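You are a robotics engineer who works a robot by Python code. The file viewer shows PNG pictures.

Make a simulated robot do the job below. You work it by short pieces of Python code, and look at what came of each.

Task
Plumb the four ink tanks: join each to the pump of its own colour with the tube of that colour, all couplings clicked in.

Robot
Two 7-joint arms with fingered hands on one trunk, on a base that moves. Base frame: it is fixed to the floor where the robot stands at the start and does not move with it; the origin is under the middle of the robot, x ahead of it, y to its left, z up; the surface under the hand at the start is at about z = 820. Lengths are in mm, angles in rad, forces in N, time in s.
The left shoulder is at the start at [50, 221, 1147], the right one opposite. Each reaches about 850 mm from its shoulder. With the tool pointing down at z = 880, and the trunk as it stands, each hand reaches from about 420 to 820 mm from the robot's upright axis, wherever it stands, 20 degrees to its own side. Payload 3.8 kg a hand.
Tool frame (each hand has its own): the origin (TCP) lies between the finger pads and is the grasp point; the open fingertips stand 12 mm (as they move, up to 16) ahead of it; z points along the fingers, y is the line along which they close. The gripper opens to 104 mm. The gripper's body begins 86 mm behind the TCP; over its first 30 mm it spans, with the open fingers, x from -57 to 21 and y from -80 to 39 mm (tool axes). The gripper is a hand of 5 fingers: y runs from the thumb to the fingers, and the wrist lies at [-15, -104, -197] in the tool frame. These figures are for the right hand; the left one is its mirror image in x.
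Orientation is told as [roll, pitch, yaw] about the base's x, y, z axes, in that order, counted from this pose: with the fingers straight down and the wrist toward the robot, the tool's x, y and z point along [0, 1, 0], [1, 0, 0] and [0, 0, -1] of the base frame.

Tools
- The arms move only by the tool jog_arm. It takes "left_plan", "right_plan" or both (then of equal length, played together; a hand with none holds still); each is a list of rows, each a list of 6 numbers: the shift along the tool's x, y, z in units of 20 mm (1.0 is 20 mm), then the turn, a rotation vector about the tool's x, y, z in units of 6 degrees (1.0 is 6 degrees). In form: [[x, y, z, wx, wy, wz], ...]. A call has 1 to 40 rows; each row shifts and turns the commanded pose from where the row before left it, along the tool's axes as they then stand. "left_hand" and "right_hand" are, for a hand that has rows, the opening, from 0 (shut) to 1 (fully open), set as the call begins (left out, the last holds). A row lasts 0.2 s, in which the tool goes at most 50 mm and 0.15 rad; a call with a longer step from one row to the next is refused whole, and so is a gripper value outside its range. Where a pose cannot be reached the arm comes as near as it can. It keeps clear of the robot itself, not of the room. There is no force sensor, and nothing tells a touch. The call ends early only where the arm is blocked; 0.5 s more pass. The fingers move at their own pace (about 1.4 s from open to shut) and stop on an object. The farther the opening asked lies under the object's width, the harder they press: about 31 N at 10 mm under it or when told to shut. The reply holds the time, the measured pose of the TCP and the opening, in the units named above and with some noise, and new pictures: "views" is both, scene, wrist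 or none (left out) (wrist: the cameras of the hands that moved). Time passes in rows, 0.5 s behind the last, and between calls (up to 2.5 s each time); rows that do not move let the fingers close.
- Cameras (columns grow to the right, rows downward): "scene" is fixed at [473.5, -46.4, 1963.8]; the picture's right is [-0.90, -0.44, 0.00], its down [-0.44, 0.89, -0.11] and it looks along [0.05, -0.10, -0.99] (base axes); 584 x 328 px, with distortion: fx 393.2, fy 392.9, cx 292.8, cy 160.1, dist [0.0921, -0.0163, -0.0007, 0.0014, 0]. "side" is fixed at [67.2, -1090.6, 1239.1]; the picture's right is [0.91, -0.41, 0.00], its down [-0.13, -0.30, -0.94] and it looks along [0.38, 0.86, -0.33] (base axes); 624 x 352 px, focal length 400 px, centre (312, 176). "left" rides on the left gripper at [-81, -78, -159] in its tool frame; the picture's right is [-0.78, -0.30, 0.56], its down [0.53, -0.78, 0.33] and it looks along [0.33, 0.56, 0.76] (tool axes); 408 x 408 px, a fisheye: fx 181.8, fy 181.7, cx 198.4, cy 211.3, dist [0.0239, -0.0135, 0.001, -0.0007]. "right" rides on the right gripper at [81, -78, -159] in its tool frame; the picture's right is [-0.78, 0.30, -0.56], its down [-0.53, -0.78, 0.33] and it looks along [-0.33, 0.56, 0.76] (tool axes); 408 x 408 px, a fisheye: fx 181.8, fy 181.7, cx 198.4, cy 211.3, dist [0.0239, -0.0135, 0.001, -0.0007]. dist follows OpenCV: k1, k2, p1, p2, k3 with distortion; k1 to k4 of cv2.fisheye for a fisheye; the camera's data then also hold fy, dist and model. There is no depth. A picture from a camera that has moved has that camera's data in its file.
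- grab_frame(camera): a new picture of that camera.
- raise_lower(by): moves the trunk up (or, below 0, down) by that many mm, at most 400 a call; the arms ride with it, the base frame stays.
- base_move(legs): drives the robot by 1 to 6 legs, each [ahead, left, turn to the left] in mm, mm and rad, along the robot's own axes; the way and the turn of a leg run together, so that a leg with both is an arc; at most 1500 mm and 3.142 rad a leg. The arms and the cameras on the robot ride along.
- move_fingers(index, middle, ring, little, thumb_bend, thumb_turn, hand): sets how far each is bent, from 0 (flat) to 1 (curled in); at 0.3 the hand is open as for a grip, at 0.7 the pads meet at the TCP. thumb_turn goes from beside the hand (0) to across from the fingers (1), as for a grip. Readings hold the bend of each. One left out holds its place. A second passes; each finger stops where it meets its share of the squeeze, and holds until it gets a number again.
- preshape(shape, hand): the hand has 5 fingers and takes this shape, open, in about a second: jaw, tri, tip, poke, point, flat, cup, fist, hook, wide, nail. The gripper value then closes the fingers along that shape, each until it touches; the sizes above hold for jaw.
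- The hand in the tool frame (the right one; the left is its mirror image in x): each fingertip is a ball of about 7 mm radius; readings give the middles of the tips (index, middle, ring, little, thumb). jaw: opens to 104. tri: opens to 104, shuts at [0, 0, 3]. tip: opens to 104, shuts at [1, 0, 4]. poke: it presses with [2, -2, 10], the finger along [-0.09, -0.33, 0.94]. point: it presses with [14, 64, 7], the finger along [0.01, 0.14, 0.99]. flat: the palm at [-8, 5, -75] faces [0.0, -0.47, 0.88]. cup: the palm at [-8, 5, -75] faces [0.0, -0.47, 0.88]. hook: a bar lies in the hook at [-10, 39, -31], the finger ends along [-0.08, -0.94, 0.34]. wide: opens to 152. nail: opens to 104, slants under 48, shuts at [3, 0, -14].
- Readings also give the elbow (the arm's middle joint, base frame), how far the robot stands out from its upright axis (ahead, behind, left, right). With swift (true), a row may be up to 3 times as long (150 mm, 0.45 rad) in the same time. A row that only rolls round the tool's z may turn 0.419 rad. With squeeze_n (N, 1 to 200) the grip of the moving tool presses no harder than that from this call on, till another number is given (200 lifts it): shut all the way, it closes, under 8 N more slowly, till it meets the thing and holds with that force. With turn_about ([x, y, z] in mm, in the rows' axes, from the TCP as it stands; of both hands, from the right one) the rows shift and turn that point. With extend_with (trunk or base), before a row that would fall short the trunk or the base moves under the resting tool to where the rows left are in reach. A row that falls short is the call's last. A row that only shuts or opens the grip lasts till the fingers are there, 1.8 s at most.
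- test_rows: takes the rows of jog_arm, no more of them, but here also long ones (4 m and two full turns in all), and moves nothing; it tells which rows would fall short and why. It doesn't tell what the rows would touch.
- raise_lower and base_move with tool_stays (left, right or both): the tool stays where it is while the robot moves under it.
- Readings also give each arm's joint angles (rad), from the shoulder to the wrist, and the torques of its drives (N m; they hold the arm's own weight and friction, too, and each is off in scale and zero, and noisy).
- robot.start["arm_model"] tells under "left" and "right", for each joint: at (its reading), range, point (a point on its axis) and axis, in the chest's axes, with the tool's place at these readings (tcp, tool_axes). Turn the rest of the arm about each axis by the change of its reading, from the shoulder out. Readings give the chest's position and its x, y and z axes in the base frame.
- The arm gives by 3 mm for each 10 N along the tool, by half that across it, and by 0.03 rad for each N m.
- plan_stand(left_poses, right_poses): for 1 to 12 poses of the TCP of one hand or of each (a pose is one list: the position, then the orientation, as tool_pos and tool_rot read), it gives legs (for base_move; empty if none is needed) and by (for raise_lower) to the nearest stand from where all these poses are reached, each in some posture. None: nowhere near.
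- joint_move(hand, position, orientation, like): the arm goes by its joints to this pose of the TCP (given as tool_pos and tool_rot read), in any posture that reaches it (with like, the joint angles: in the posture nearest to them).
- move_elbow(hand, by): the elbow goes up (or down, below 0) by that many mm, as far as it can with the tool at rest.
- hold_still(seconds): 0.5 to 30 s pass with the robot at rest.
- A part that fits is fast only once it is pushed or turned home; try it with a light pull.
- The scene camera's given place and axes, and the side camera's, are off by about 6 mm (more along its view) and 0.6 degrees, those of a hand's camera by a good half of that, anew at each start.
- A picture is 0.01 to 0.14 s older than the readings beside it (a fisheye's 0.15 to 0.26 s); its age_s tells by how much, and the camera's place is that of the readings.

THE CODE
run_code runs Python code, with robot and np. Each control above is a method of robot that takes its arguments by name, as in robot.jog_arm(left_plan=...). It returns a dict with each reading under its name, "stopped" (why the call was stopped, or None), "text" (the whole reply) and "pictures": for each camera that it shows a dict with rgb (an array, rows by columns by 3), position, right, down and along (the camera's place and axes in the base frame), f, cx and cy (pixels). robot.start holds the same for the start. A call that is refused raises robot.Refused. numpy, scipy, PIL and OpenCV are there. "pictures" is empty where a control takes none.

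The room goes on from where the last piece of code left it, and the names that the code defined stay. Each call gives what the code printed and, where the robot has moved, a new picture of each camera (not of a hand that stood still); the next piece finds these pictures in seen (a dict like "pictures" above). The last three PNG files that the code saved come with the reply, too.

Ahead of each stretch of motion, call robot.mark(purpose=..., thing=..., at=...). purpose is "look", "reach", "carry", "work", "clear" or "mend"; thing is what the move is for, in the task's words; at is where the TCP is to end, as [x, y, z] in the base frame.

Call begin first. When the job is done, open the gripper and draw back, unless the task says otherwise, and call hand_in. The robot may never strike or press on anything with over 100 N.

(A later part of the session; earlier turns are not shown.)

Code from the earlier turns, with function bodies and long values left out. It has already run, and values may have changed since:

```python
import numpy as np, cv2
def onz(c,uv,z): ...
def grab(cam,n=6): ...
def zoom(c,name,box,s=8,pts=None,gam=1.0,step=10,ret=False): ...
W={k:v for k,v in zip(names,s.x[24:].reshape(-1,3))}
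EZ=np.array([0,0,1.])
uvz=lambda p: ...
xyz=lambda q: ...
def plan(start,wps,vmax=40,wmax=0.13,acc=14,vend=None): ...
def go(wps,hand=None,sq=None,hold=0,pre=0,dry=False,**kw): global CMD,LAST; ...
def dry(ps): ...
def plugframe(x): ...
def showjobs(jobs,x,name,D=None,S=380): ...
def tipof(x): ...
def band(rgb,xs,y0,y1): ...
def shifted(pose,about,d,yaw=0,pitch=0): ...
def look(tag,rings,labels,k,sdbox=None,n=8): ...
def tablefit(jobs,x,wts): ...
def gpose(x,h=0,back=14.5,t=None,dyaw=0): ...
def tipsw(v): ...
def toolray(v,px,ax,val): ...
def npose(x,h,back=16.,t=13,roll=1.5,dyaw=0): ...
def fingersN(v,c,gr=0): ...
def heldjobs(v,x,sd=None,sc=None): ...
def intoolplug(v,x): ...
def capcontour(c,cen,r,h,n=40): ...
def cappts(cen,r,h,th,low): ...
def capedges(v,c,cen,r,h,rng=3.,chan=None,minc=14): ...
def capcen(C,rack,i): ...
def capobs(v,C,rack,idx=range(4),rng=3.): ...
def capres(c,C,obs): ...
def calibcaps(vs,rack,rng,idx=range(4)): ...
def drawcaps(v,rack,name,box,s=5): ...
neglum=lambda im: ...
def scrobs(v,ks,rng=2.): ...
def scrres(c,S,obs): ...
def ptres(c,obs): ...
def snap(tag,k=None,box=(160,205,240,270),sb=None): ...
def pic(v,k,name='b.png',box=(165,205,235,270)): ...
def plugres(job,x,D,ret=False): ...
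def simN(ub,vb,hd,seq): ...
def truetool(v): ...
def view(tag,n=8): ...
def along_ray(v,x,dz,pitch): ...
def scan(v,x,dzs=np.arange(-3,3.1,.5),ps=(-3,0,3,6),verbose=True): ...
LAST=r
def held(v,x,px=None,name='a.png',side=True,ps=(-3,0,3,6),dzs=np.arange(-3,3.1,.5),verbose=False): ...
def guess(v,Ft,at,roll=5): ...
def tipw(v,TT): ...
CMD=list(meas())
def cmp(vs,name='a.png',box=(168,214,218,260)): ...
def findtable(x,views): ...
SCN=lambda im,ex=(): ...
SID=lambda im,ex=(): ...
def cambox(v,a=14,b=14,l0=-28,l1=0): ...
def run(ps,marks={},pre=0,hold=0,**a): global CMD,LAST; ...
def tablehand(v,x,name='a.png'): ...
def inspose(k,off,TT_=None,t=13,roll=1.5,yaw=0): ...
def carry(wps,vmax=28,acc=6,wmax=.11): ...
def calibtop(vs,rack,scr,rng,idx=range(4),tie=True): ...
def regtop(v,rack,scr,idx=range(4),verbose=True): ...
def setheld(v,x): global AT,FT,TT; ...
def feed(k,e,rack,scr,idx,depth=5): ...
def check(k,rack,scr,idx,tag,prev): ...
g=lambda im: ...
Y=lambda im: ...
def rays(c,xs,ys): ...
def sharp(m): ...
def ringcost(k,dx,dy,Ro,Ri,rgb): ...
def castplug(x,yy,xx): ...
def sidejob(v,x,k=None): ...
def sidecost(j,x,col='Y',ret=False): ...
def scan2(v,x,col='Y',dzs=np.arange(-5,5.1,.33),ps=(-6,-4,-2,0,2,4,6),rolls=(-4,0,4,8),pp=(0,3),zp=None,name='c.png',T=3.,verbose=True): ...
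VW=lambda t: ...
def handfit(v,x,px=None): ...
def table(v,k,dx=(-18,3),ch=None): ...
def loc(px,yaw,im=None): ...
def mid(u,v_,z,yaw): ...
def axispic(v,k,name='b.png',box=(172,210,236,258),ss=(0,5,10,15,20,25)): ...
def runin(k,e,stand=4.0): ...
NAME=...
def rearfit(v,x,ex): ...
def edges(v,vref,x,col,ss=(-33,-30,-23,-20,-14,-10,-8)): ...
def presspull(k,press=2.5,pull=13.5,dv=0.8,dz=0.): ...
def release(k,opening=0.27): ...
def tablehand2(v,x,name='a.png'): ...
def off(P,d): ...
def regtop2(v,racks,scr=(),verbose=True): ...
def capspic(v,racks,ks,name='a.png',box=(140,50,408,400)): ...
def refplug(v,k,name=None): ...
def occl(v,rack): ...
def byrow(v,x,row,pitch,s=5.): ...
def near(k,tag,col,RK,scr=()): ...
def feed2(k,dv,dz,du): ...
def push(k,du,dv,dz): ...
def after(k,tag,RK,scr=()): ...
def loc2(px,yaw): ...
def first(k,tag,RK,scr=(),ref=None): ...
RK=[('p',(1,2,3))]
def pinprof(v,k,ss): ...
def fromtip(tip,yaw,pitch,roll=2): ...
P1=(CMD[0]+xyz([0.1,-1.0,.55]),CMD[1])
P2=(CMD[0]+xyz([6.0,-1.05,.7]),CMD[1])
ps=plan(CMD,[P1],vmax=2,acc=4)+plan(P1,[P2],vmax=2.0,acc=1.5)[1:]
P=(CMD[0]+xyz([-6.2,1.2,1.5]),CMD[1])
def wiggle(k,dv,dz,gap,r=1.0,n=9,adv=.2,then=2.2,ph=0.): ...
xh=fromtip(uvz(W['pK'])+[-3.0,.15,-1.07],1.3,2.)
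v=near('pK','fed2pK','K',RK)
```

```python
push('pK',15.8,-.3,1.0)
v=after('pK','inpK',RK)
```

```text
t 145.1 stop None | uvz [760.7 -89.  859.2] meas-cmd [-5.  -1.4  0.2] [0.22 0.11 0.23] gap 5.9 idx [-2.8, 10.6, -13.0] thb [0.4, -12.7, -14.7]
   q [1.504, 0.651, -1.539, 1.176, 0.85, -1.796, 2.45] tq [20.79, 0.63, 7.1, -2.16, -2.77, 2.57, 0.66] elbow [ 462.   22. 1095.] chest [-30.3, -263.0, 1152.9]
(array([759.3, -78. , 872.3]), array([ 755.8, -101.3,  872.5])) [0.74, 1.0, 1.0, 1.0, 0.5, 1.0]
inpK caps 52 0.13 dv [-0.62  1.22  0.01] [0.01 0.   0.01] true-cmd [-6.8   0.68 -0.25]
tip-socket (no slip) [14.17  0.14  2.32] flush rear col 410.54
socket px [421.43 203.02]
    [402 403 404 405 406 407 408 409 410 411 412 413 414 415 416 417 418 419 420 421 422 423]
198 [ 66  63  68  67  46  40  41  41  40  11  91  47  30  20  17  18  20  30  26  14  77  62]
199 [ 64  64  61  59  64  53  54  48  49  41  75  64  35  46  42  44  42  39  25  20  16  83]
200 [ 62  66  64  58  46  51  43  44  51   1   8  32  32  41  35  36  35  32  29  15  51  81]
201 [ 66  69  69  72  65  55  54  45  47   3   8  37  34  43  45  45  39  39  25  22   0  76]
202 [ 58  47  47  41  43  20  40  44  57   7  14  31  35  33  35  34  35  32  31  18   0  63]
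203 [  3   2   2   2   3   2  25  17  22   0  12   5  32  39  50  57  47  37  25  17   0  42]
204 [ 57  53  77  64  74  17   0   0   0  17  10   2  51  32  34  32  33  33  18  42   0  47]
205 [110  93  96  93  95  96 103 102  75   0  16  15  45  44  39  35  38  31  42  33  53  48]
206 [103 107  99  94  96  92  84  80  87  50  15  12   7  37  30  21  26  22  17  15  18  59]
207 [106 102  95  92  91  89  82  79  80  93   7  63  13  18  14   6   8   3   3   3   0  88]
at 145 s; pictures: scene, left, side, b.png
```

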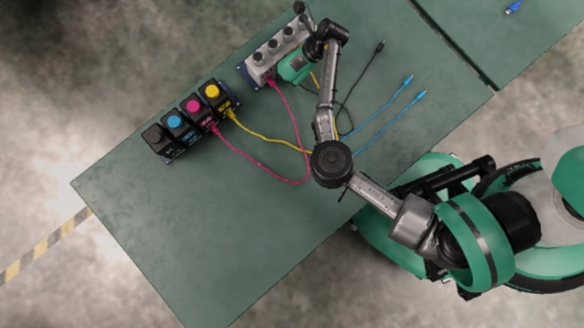

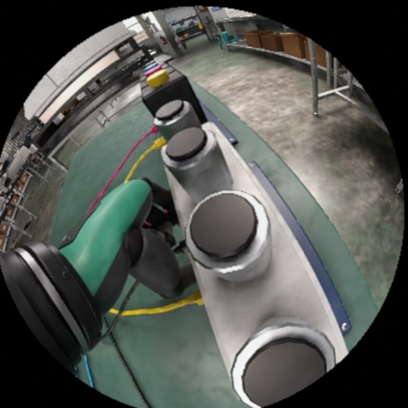

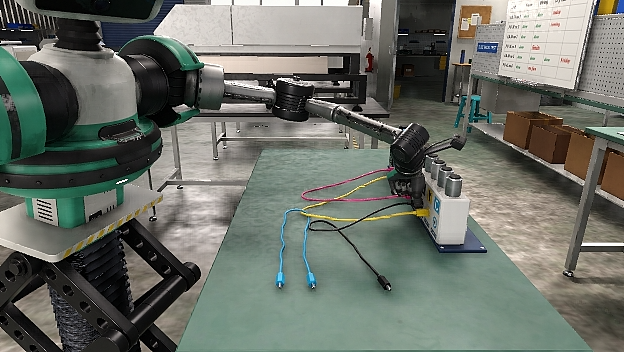

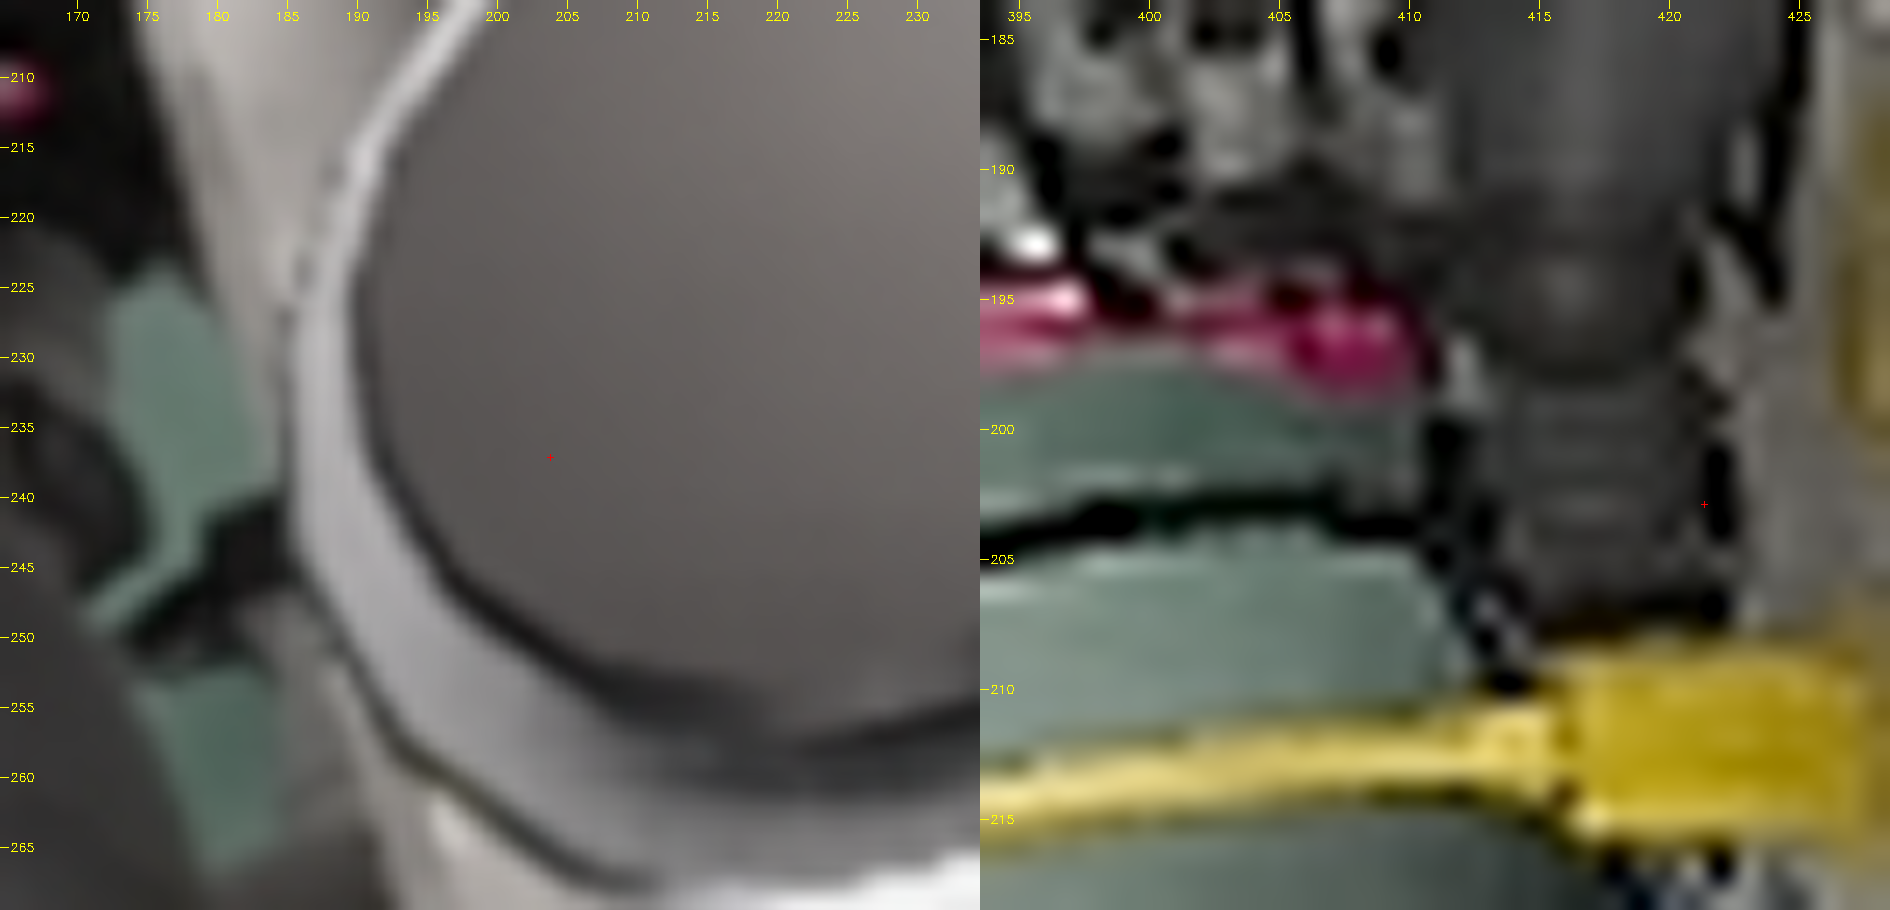

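```python
print('rear top corner',uvz(onz(v['cam'],(178.7,242.3),875.7)).round(1))
presspull('pK',press=0,pull=13.5,dv=.8,dz=-.3)
v=after('pK','pullpK',RK)
sc=grab('scene',8); sd=grab('side',4)
zoom(sc,'a.png',(320,20,440,175),7,step=10)
zoom(sd,'c.png',(265,190,425,310),8,step=10)
```

```text
rear top corner [746.3 -86.4 875.7]
t 146.3 stop None | uvz [757.1 -86.8 858. ] meas-cmd [ 4.9 -0.  -0.7] [-0.01 -0.12 -0.12] gap 5.6 idx [-4.0, 9.4, -12.7] thb [-1.4, -12.8, -14.6]
   q [1.499, 0.682, -1.531, 1.236, 0.848, -1.812, 2.471] tq [12.86, 0.56, 3.78, -0.64, 0.75, -1.83, 0.01] elbow [ 460.   30. 1097.] chest [-26.6, -265.3, 1152.0]
(array([757.7, -78.2, 871.5]), array([ 754.6, -100.5,  872.2])) [0.74, 1.0, 1.0, 1.0, 0.5, 1.0]
pullpK caps 56 0.23 dv [-0.08  0.59 -0.08] [ 0.03 -0.01  0.02] true-cmd [ 4.37  0.13 -0.76]
tip-socket (no slip) [11.8   0.33  1.59] flush rear col 410.54
socket px [421.43 203.02]
    [402 403 404 405 406 407 408 409 410 411 412 413 414 415 416 417 418 419 420 421 422 423]
198 [ 67  67  72  69  54  29  37  43   7  43  53  23  18  18  20  20  33  41  50  29  80  65]
199 [ 62  62  59  57  56  59  62  61  25  41  46  37  38  41  42  46  42  34  25  24  27  84]
200 [ 62  62  61  60  53  54  53  53  53  45  48  30  38  38  35  36  37  38  27  63  39  75]
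201 [ 62  63  59  59  53  56  63  68  24   0  16  39  41  47  54  39  39  32  29   0  63  63]
202 [ 77  76  80  73  77  46  24  12   6  11   5  40  30  30  30  30  32  27  33   0  56  47]
203 [ 12  17   0   0   0   1  34  29  11   6   9  37  36  45  64  56  38  30  25   0  52  49]
204 [  1   1   2   0   2   0   7  10   5   9  15  12  33  26  28  28  27  22  30   9  61  32]
205 [ 93  88 102  97 105  84  50  29  28   1   5   0  52  32  22  24  33  32  39  17  65  36]
206 [104  98  95  94  94  89  82  99  92   0   2   3  54  42  26  27  24  20  16   6  44  53]
207 [101  98  97  94  93  88  85  80  83  83   1   3  26  18  11   9   5   0   0   0  14  82]
at 146 s; pictures: scene, right, left, side, b.png, a.png, c.png
```

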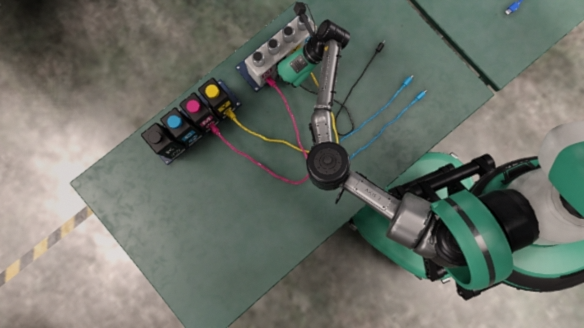

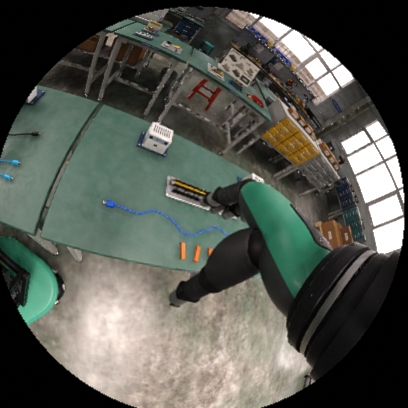

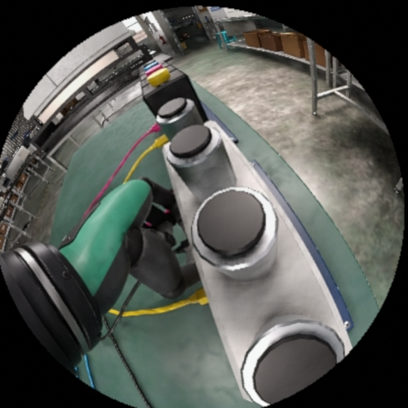

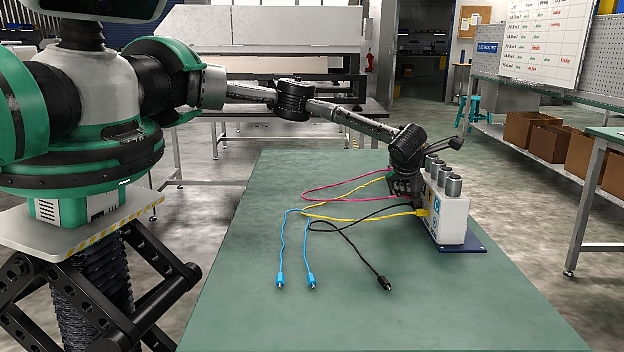

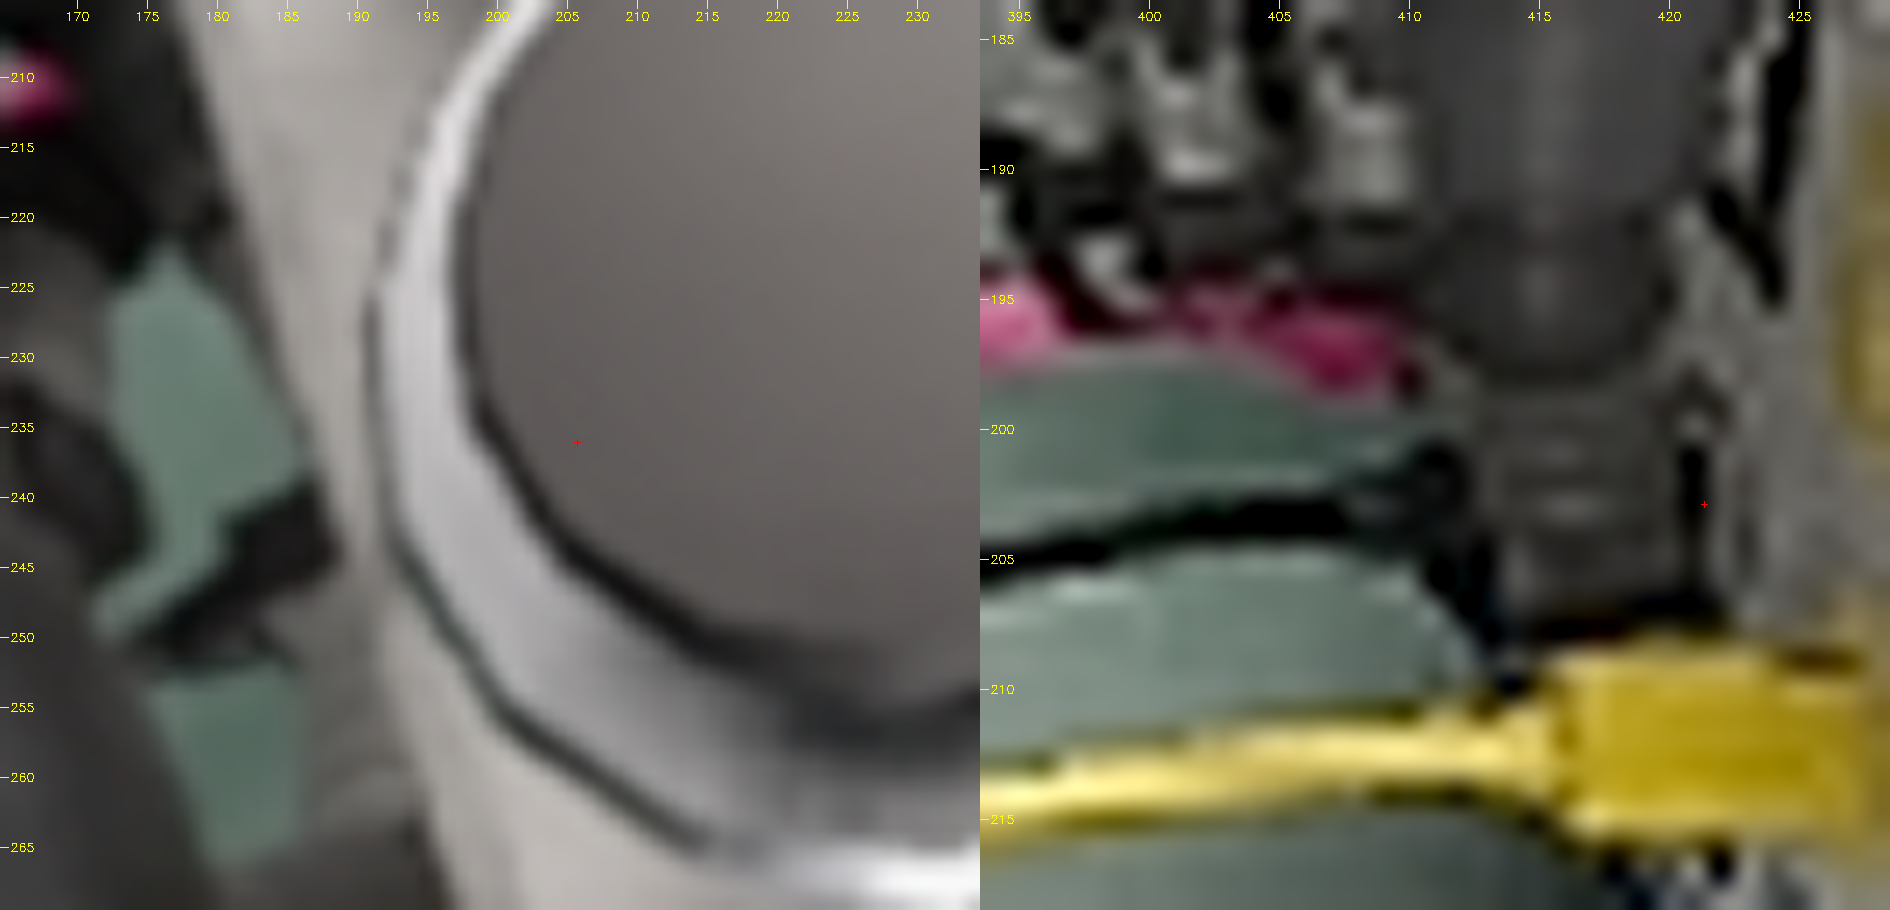

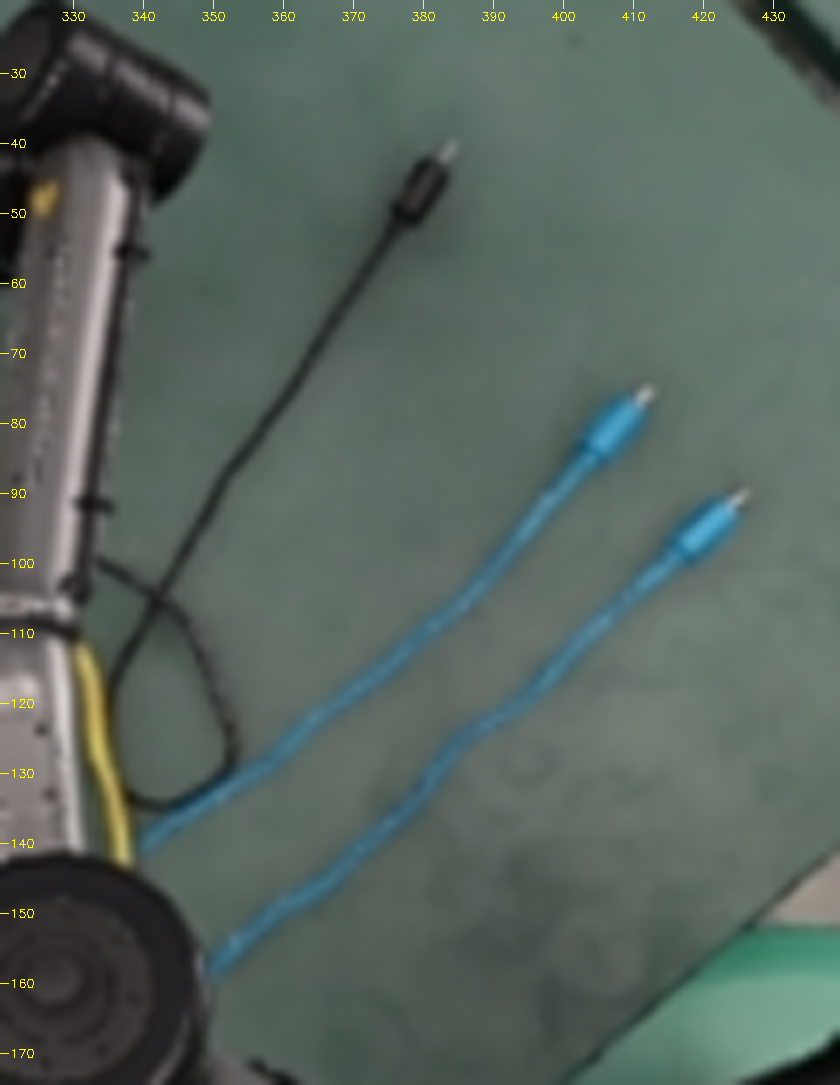

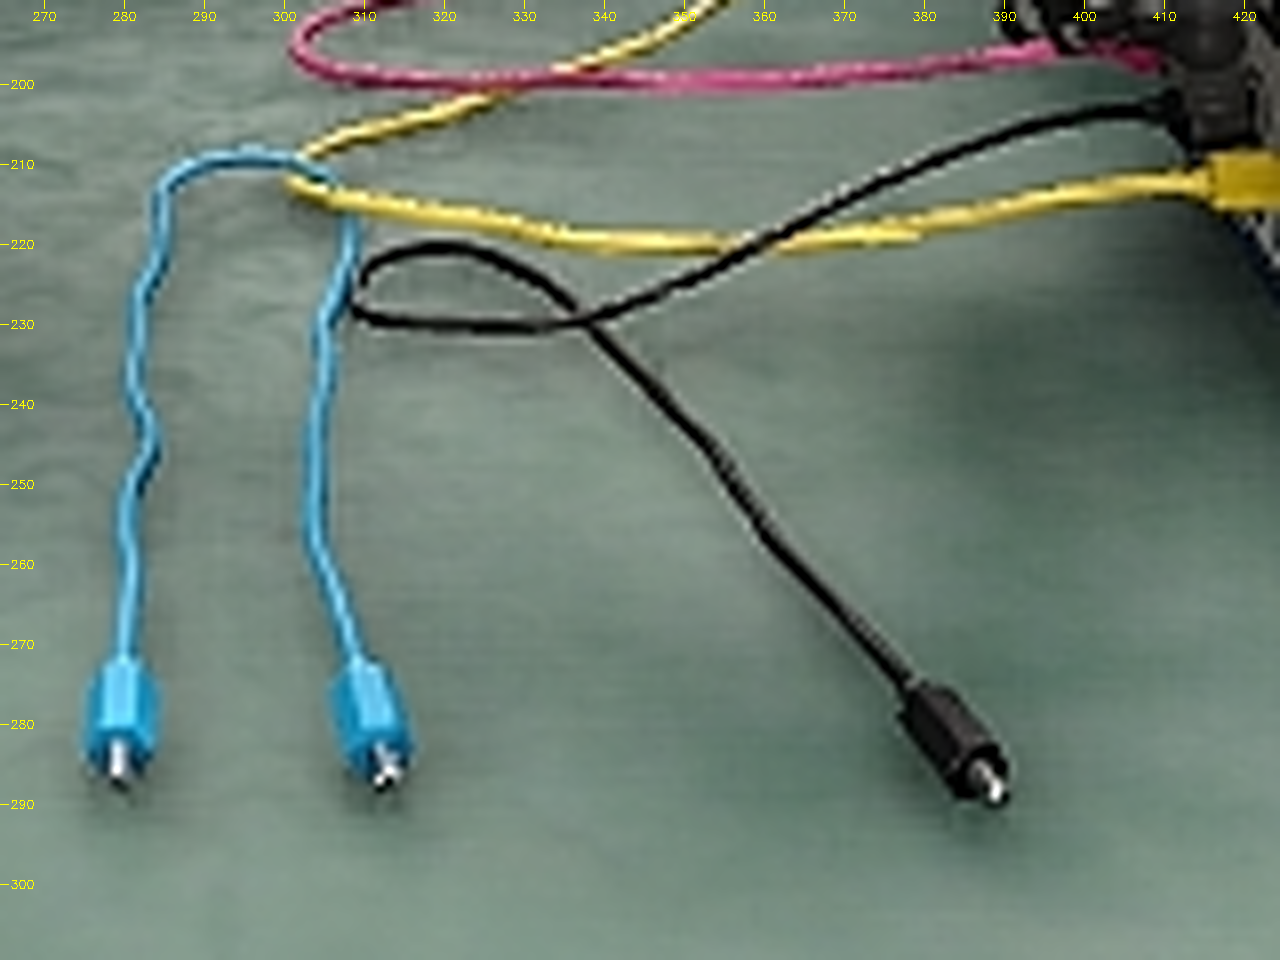

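```python
xK1,j1=loc2((382,42.8),-76); showjobs(j1,xK1,'a.png')
pc,Rc=CMD[0].copy(),CMD[1].copy()
w1=[(pc+xyz([-2,0,10]),Rc),(pc+xyz([-12,0,26]),Rc),mid(700,-140,903,-10),mid(645,-280,885,-52),npose(xK1,40,back=17.5),npose(xK1,1.7,back=17.5)]
psa=plan(CMD,w1,vmax=48,acc=40,wmax=.148); print(len(psa),dry(psa[1:]))
for name,m in {'a':[mid(630,-310,890,-62),mid(630,-130,940,-35),mid(620,100,930,-12),mid(650,265,885,0)]}.items():
    ps2=plan(w1[-1],[(w1[-1][0]+16*EZ,w1[-1][1])]+m+[inspose('tK',[-40,0,3.]),inspose('tK',[24,0,0.])],vmax=48,acc=60,wmax=.148); print(name,len(ps2),dry(psa[1:]+ps2[1:]) if len(psa)+len(ps2)<42 else 'long')
```

```text
[ 641.1 -369.   827.5  -72.1    0.     0. ] [ 639.9 -368.9  827.5  -74.9    0.     0. ]
13 ok
a 19 ok
at 146 s; pictures: scene, side, a.png
```

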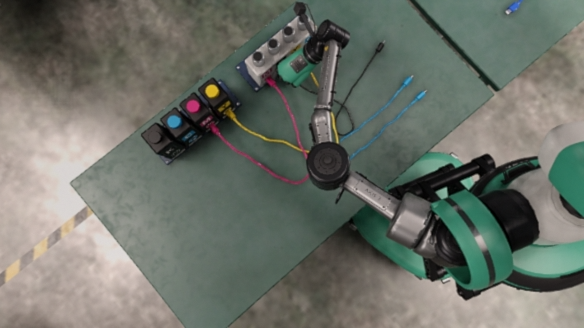

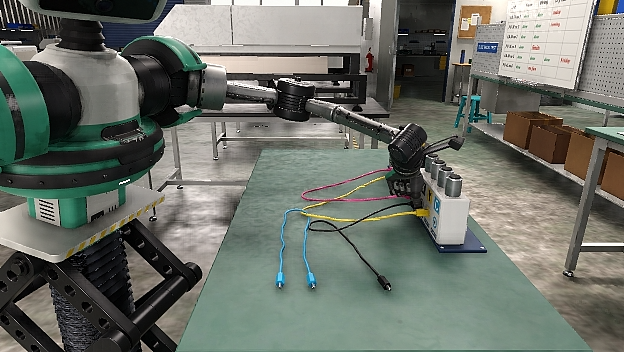

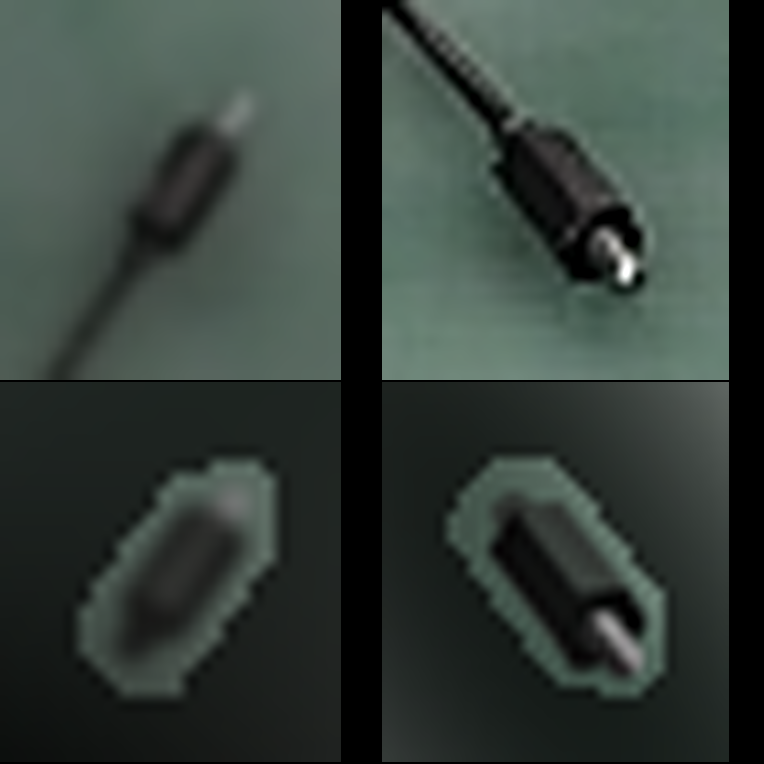

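```python
release('pK',0.22)
G=off(npose(xK1,1.7,back=17.3),[0,1.5,0.4])
robot.mark(purpose='reach',thing='black tube, second coupling',at=G[0].tolist())
go([mid(702,-140,903,-10),mid(648,-280,882,-52),off(npose(xK1,38,back=17.3),[0,1.5,0]),off(npose(xK1,16,back=17.3),[0,1.5,0]),G],vmax=40,acc=11,vend=(5,6),hold=1,hand=0.27)
v=snap('downK1'); xg=tablehand2(v,xK1); cmp([VW('downK2'),v],'b.png',box=(155,205,225,275))
```

```text
t 148.9 stop None | uvz [740.4 -88.4 882.3] meas-cmd [ 0.2 -1.6 -2.4] [ 0.16 -0.18 -0.12] gap 23.0 idx [-3.0, 18.7, -14.5] thb [-2.0, -19.5, -15.4]
   q [1.538, 0.728, -1.534, 1.337, 0.88, -1.873, 2.496] tq [15.36, -0.02, 6.24, -1.84, -0.75, -0.49, 0.23] elbow [ 459.   44. 1108.] chest [-28.1, -264.8, 1152.5]
t 152.3 stop None | uvz [ 636.7 -352.3  814.4] meas-cmd [-0.1 -1.  -0.7] [-0.21 -0.11  0.14] gap 27.6 idx [-2.7, 22.0, -12.7] thb [-1.6, -21.5, -14.7]
   q [1.484, 0.545, -1.717, 1.714, 0.607, -1.342, 2.021] tq [13.81, -0.09, 5.86, 0.1, -0.89, -0.1, 0.23] elbow [ 464.   -9. 1081.] chest [-28.2, -264.6, 1152.5]
(array([ 657.4, -347. ,  828.6]), array([ 615. , -357. ,  829.1])) [0.71, 0.93, 0.95, 0.96, 0.5, 1.0]
plug [ 640.2 -369.7  827.5  -78.5    0.     0. ] in tool [array([-19.46,  -0.59,  -8.22]), array([-0.97, -0.07,  0.23])]
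at 152 s; pictures: scene, left, side, a.png, b.png
```

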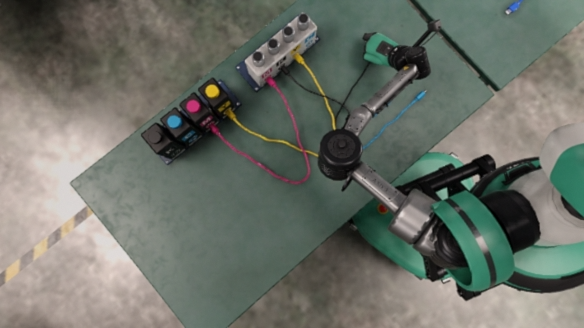

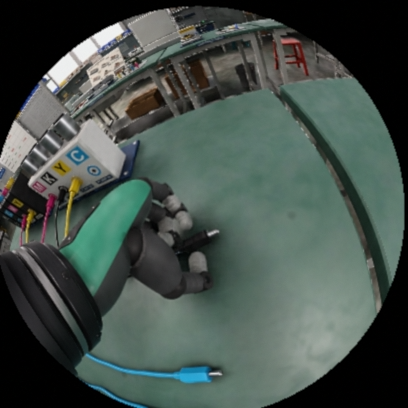

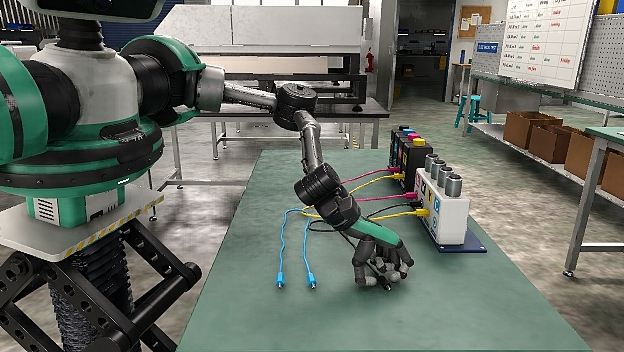

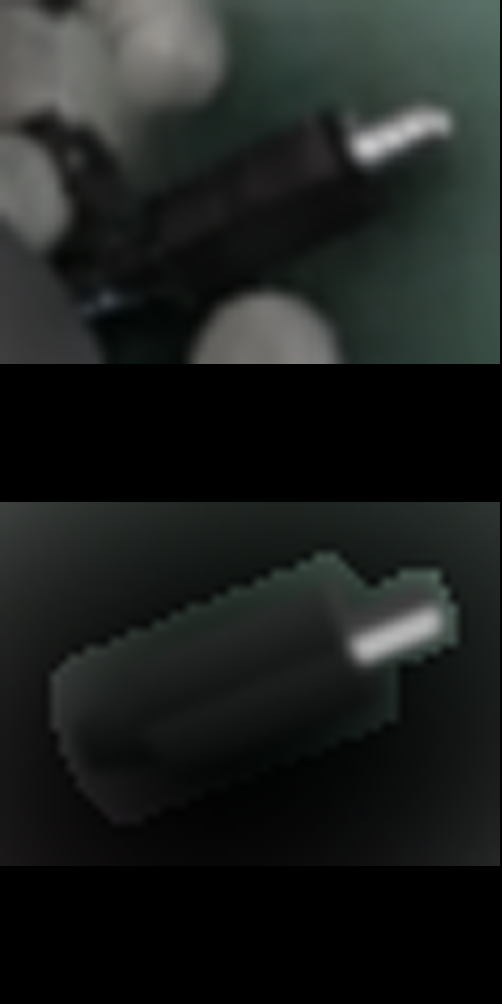

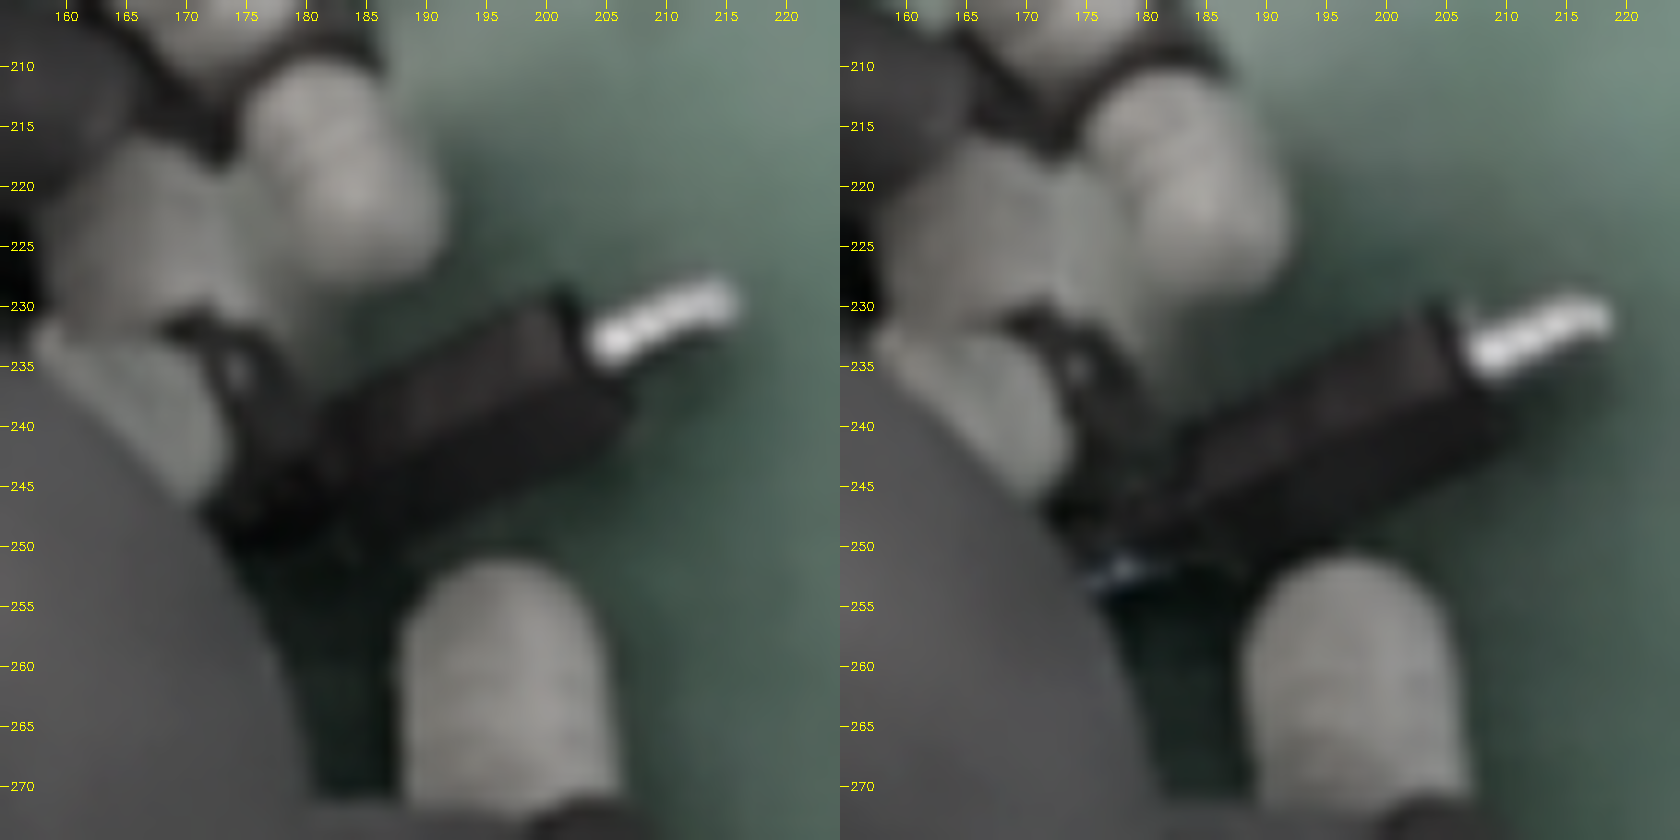

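```python
P=(CMD[0]+plugframe(xK1)[1]*.7-.4*EZ,CMD[1])
robot.mark(purpose='reach',thing='black tube, second coupling',at=P[0].tolist())
go([P],hand=0.0,sq=5,hold=4,vmax=3,acc=6)
vg=snap('gripK1'); cmp([VW('gripK2'),vg],'a.png',box=(160,210,225,270))
wps=[mid(632,-305,885,-62),mid(630,-130,935,-35),mid(620,120,925,-12)]
ps=plan(CMD,[(CMD[0]+16*EZ,CMD[1])]+wps,vmax=28,acc=6,wmax=.11); print(len(ps),dry(ps[1:]))
if 3<LAST['left_finger_gap']<13.5:
    robot.mark(purpose='carry',thing=NAME['tK'],at=inspose('tK',[-16,0,0])[0].tolist())
    run(ps,hold=0,left_hand=0.0,squeeze_n=10)
    v=snap('midK1'); zoom(v,'a.png',(150,195,250,285),8); zoom(v['sd'],'b.png',(265,130,445,260),7,step=10)
```

```text
t 154.4 stop None | uvz [ 636.5 -353.4  814.4] meas-cmd [-0.4 -1.4 -0.3] [-0.24  0.    0.14] gap 9.9 idx [-2.4, 11.0, -14.6] thb [-3.1, -13.7, -15.0]
   q [1.482, 0.543, -1.716, 1.709, 0.609, -1.342, 2.019] tq [13.46, 0.27, 6.0, -0.63, -0.55, -0.1, 0.21] elbow [ 467.  -13. 1085.] chest [-28.4, -264.5, 1152.5]
(array([ 646.6, -350.8,  829.7]), array([ 622.9, -357.8,  829.7])) [0.74, 0.99, 1.0, 1.0, 0.5, 1.0]
25 ok
t 159.6 stop None | uvz [619.7 120.9 924.1] meas-cmd [-0.3  0.9 -0.9] [-0.08 -0.05 -0.26] gap 7.4 idx [-3.5, 10.4, -13.8] thb [-3.1, -13.7, -15.0]
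   q [1.543, 1.646, -1.515, 2.086, 0.845, -1.646, 2.183] tq [5.43, 2.43, 6.14, -1.34, -0.82, -0.23, 0.24] elbow [ 278.  225. 1147.] chest [-27.1, -265.0, 1151.5]
(array([622. , 130. , 938.4]), array([616.3, 106.6, 938.9])) [0.74, 1.0, 1.0, 1.0, 0.5, 1.0]
at 160 s; pictures: scene, left, side, a.png, b.png
```

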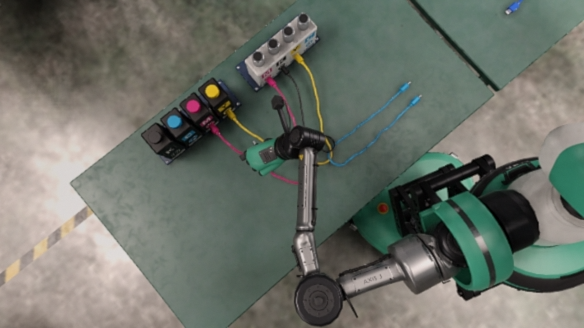

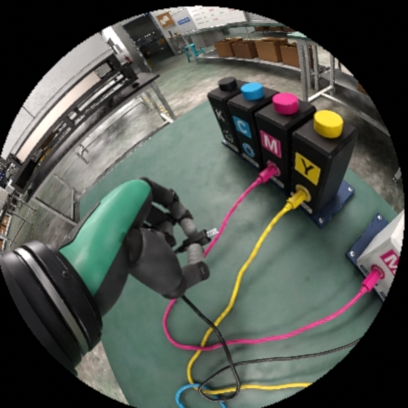

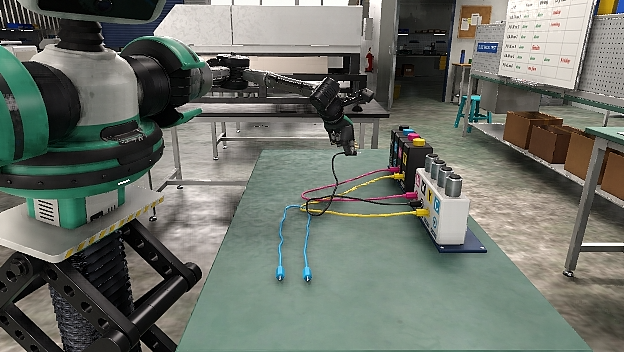

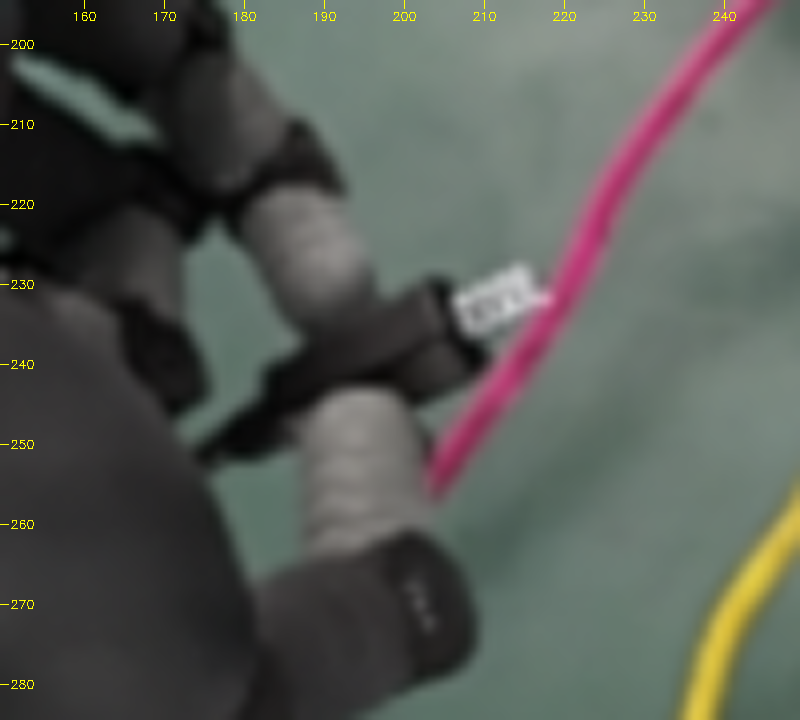

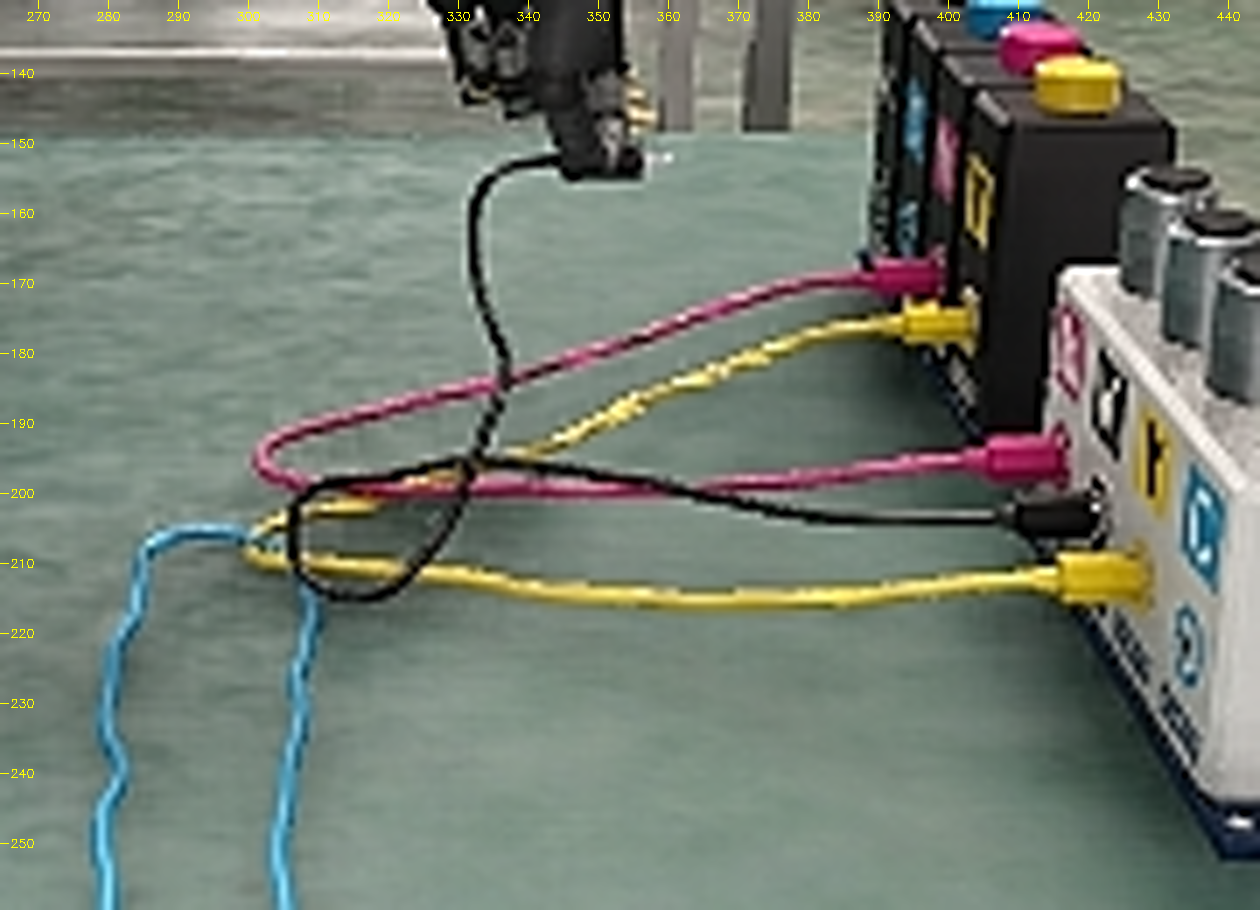

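```python
wps=[mid(640,235,892,-5),inspose('tK',[-55,-6,4.],yaw=-2),inspose('tK',[-15,-1.5,-1.],yaw=-2)]
robot.mark(purpose='carry',thing=NAME['tK'],at=wps[-1][0].tolist())
go(wps,vmax=22,acc=6,hold=3)
RK=[('t',(2,3))]
v,x=first('tK','neartK',RK,ref='tM')
```

```text
t 164.0 stop None | uvz [729.1 297.7 855.3] meas-cmd [ 0.5 -1.  -1.6] [-0.18  0.17  0.  ] gap 7.3 idx [-3.5, 10.4, -13.8] thb [-3.1, -13.7, -15.0]
   q [1.468, 1.363, -1.604, 1.159, 0.904, -1.22, 1.927] tq [7.95, 4.17, 4.97, -2.46, -0.8, 0.0, 0.24] elbow [ 349.  188. 1125.] chest [-27.3, -263.9, 1153.9]
(array([729.9, 307.7, 869.9]), array([728.4, 283.6, 870.5])) [0.74, 1.0, 1.0, 1.0, 0.5, 1.0]
neartK caps 51 0.21 dv [-1.53  1.11 -1.3 ] [ 0.02  0.01 -0.  ] true-cmd [-0.88  0.05 -2.75]
ref tM [ 0.26  0.06 -0.  ] [-0.   0.  -0.4]
[744.4 296.2 865.7   4.    0.6  -3.1] tip-socket at this z [-16.33  -0.73  -2.69] nominal [-15.85  -1.41  -3.81]
socket px [390.67 157.28]
    [368 369 370 371 372 373 374 375 376 377 378 379 380 381 382 383 384 385 386 387 388 389 390 391 392]
152 [ 89   0  20  14   0  16   7  13  15  12   2  62 170 137 137 141 143 146 146 149 152 162   1  24  24]
153 [116 172   0   0  50 147   3   8  20  25  26   0 191 151 145 146 148 153 157 157 159 161  39  18  22]
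154 [141 147 169 172 165 173 103  17  33  32  23   2 124 147 146 149 148 143 146 150 154 159   1  87  18]
155 [137 135 137 137 145 153 118   6  37  39  31   9  97 161 144 136 137 141 141 144 150 152   0  75   6]
156 [132 126 134 140 140 138 150   2  25  30  12  16  24 135 116 145 132 138 144 145 154 123  80  73   8]
157 [148 156 159 167 175 164 154  10  30  36  32  19  13   0   2 255 255 204 152 150 159  90  56  18   1]
158 [132  94  35  51   0   4  10   7  28  24  34  28  39   0   0  21   0   0  97 153 163  97  44  63   0]
159 [  0   0  30  90  36   0   0   3  49  28  31  20  17  14   0 141 114 107 161 146 162  43  45  70   0]
160 [171 167 158 155 161 173 167   0   0   0   0   0   0   0   0 148 154 151 147 148 174  53  25  37   0]
161 [137 138 138 136 135 137 149 142  79  85 127 186 181 181 170 152 142 144 145 147 172  52  86  67   0]
socket px [390.67 157.28]
    [368 369 370 371 372 373 374 375 376 377 378 379 380 381 382 383 384 385 386 387 388 389 390 391 392]
152 [141 147 148 153 153 155 156 155 151 151 152 149 145 143 144 147 150 149 152 154 158 169   5  36  34]
153 [155 153 151 151 149 149 150 150 153 154 151 153 156 158 153 153 156 161 163 163 164 165  51  29  31]
154 [145 147 151 149 149 150 151 150 150 146 142 140 142 146 153 156 154 150 153 155 161 165   8  69  28]
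155 [150 156 152 150 151 154 143 135 134 139 143 143 143 141 143 141 144 147 146 148 155 160   5  61  13]
156 [143 145 150 152 144 140 138 140 136 139 142 141 143 147 148 151 153 150 150 151 158 130  62  90  13]
157 [147 151 155 154 153 156 154 152 149 148 143 140 141 140 141 146 148 150 150 152 164  97  21  27   3]
158 [155 155 153 151 147 150 150 152 154 153 153 149 139 140 141 143 146 153 152 153 168 101  57  77   1]
159 [153 151 154 153 154 156 155 150 150 149 150 152 149 145 145 146 149 149 149 149 167  45  56  78   0]
160 [142 142 140 141 140 143 147 149 153 155 156 153 150 146 147 147 144 148 149 153 178  56  30  36   1]
161 [147 146 146 146 144 144 142 141 144 147 149 148 147 148 148 148 146 147 148 152 175  54 102  80   0]
at 164 s; pictures: scene, left, side, a.png, b.png, c.png
```

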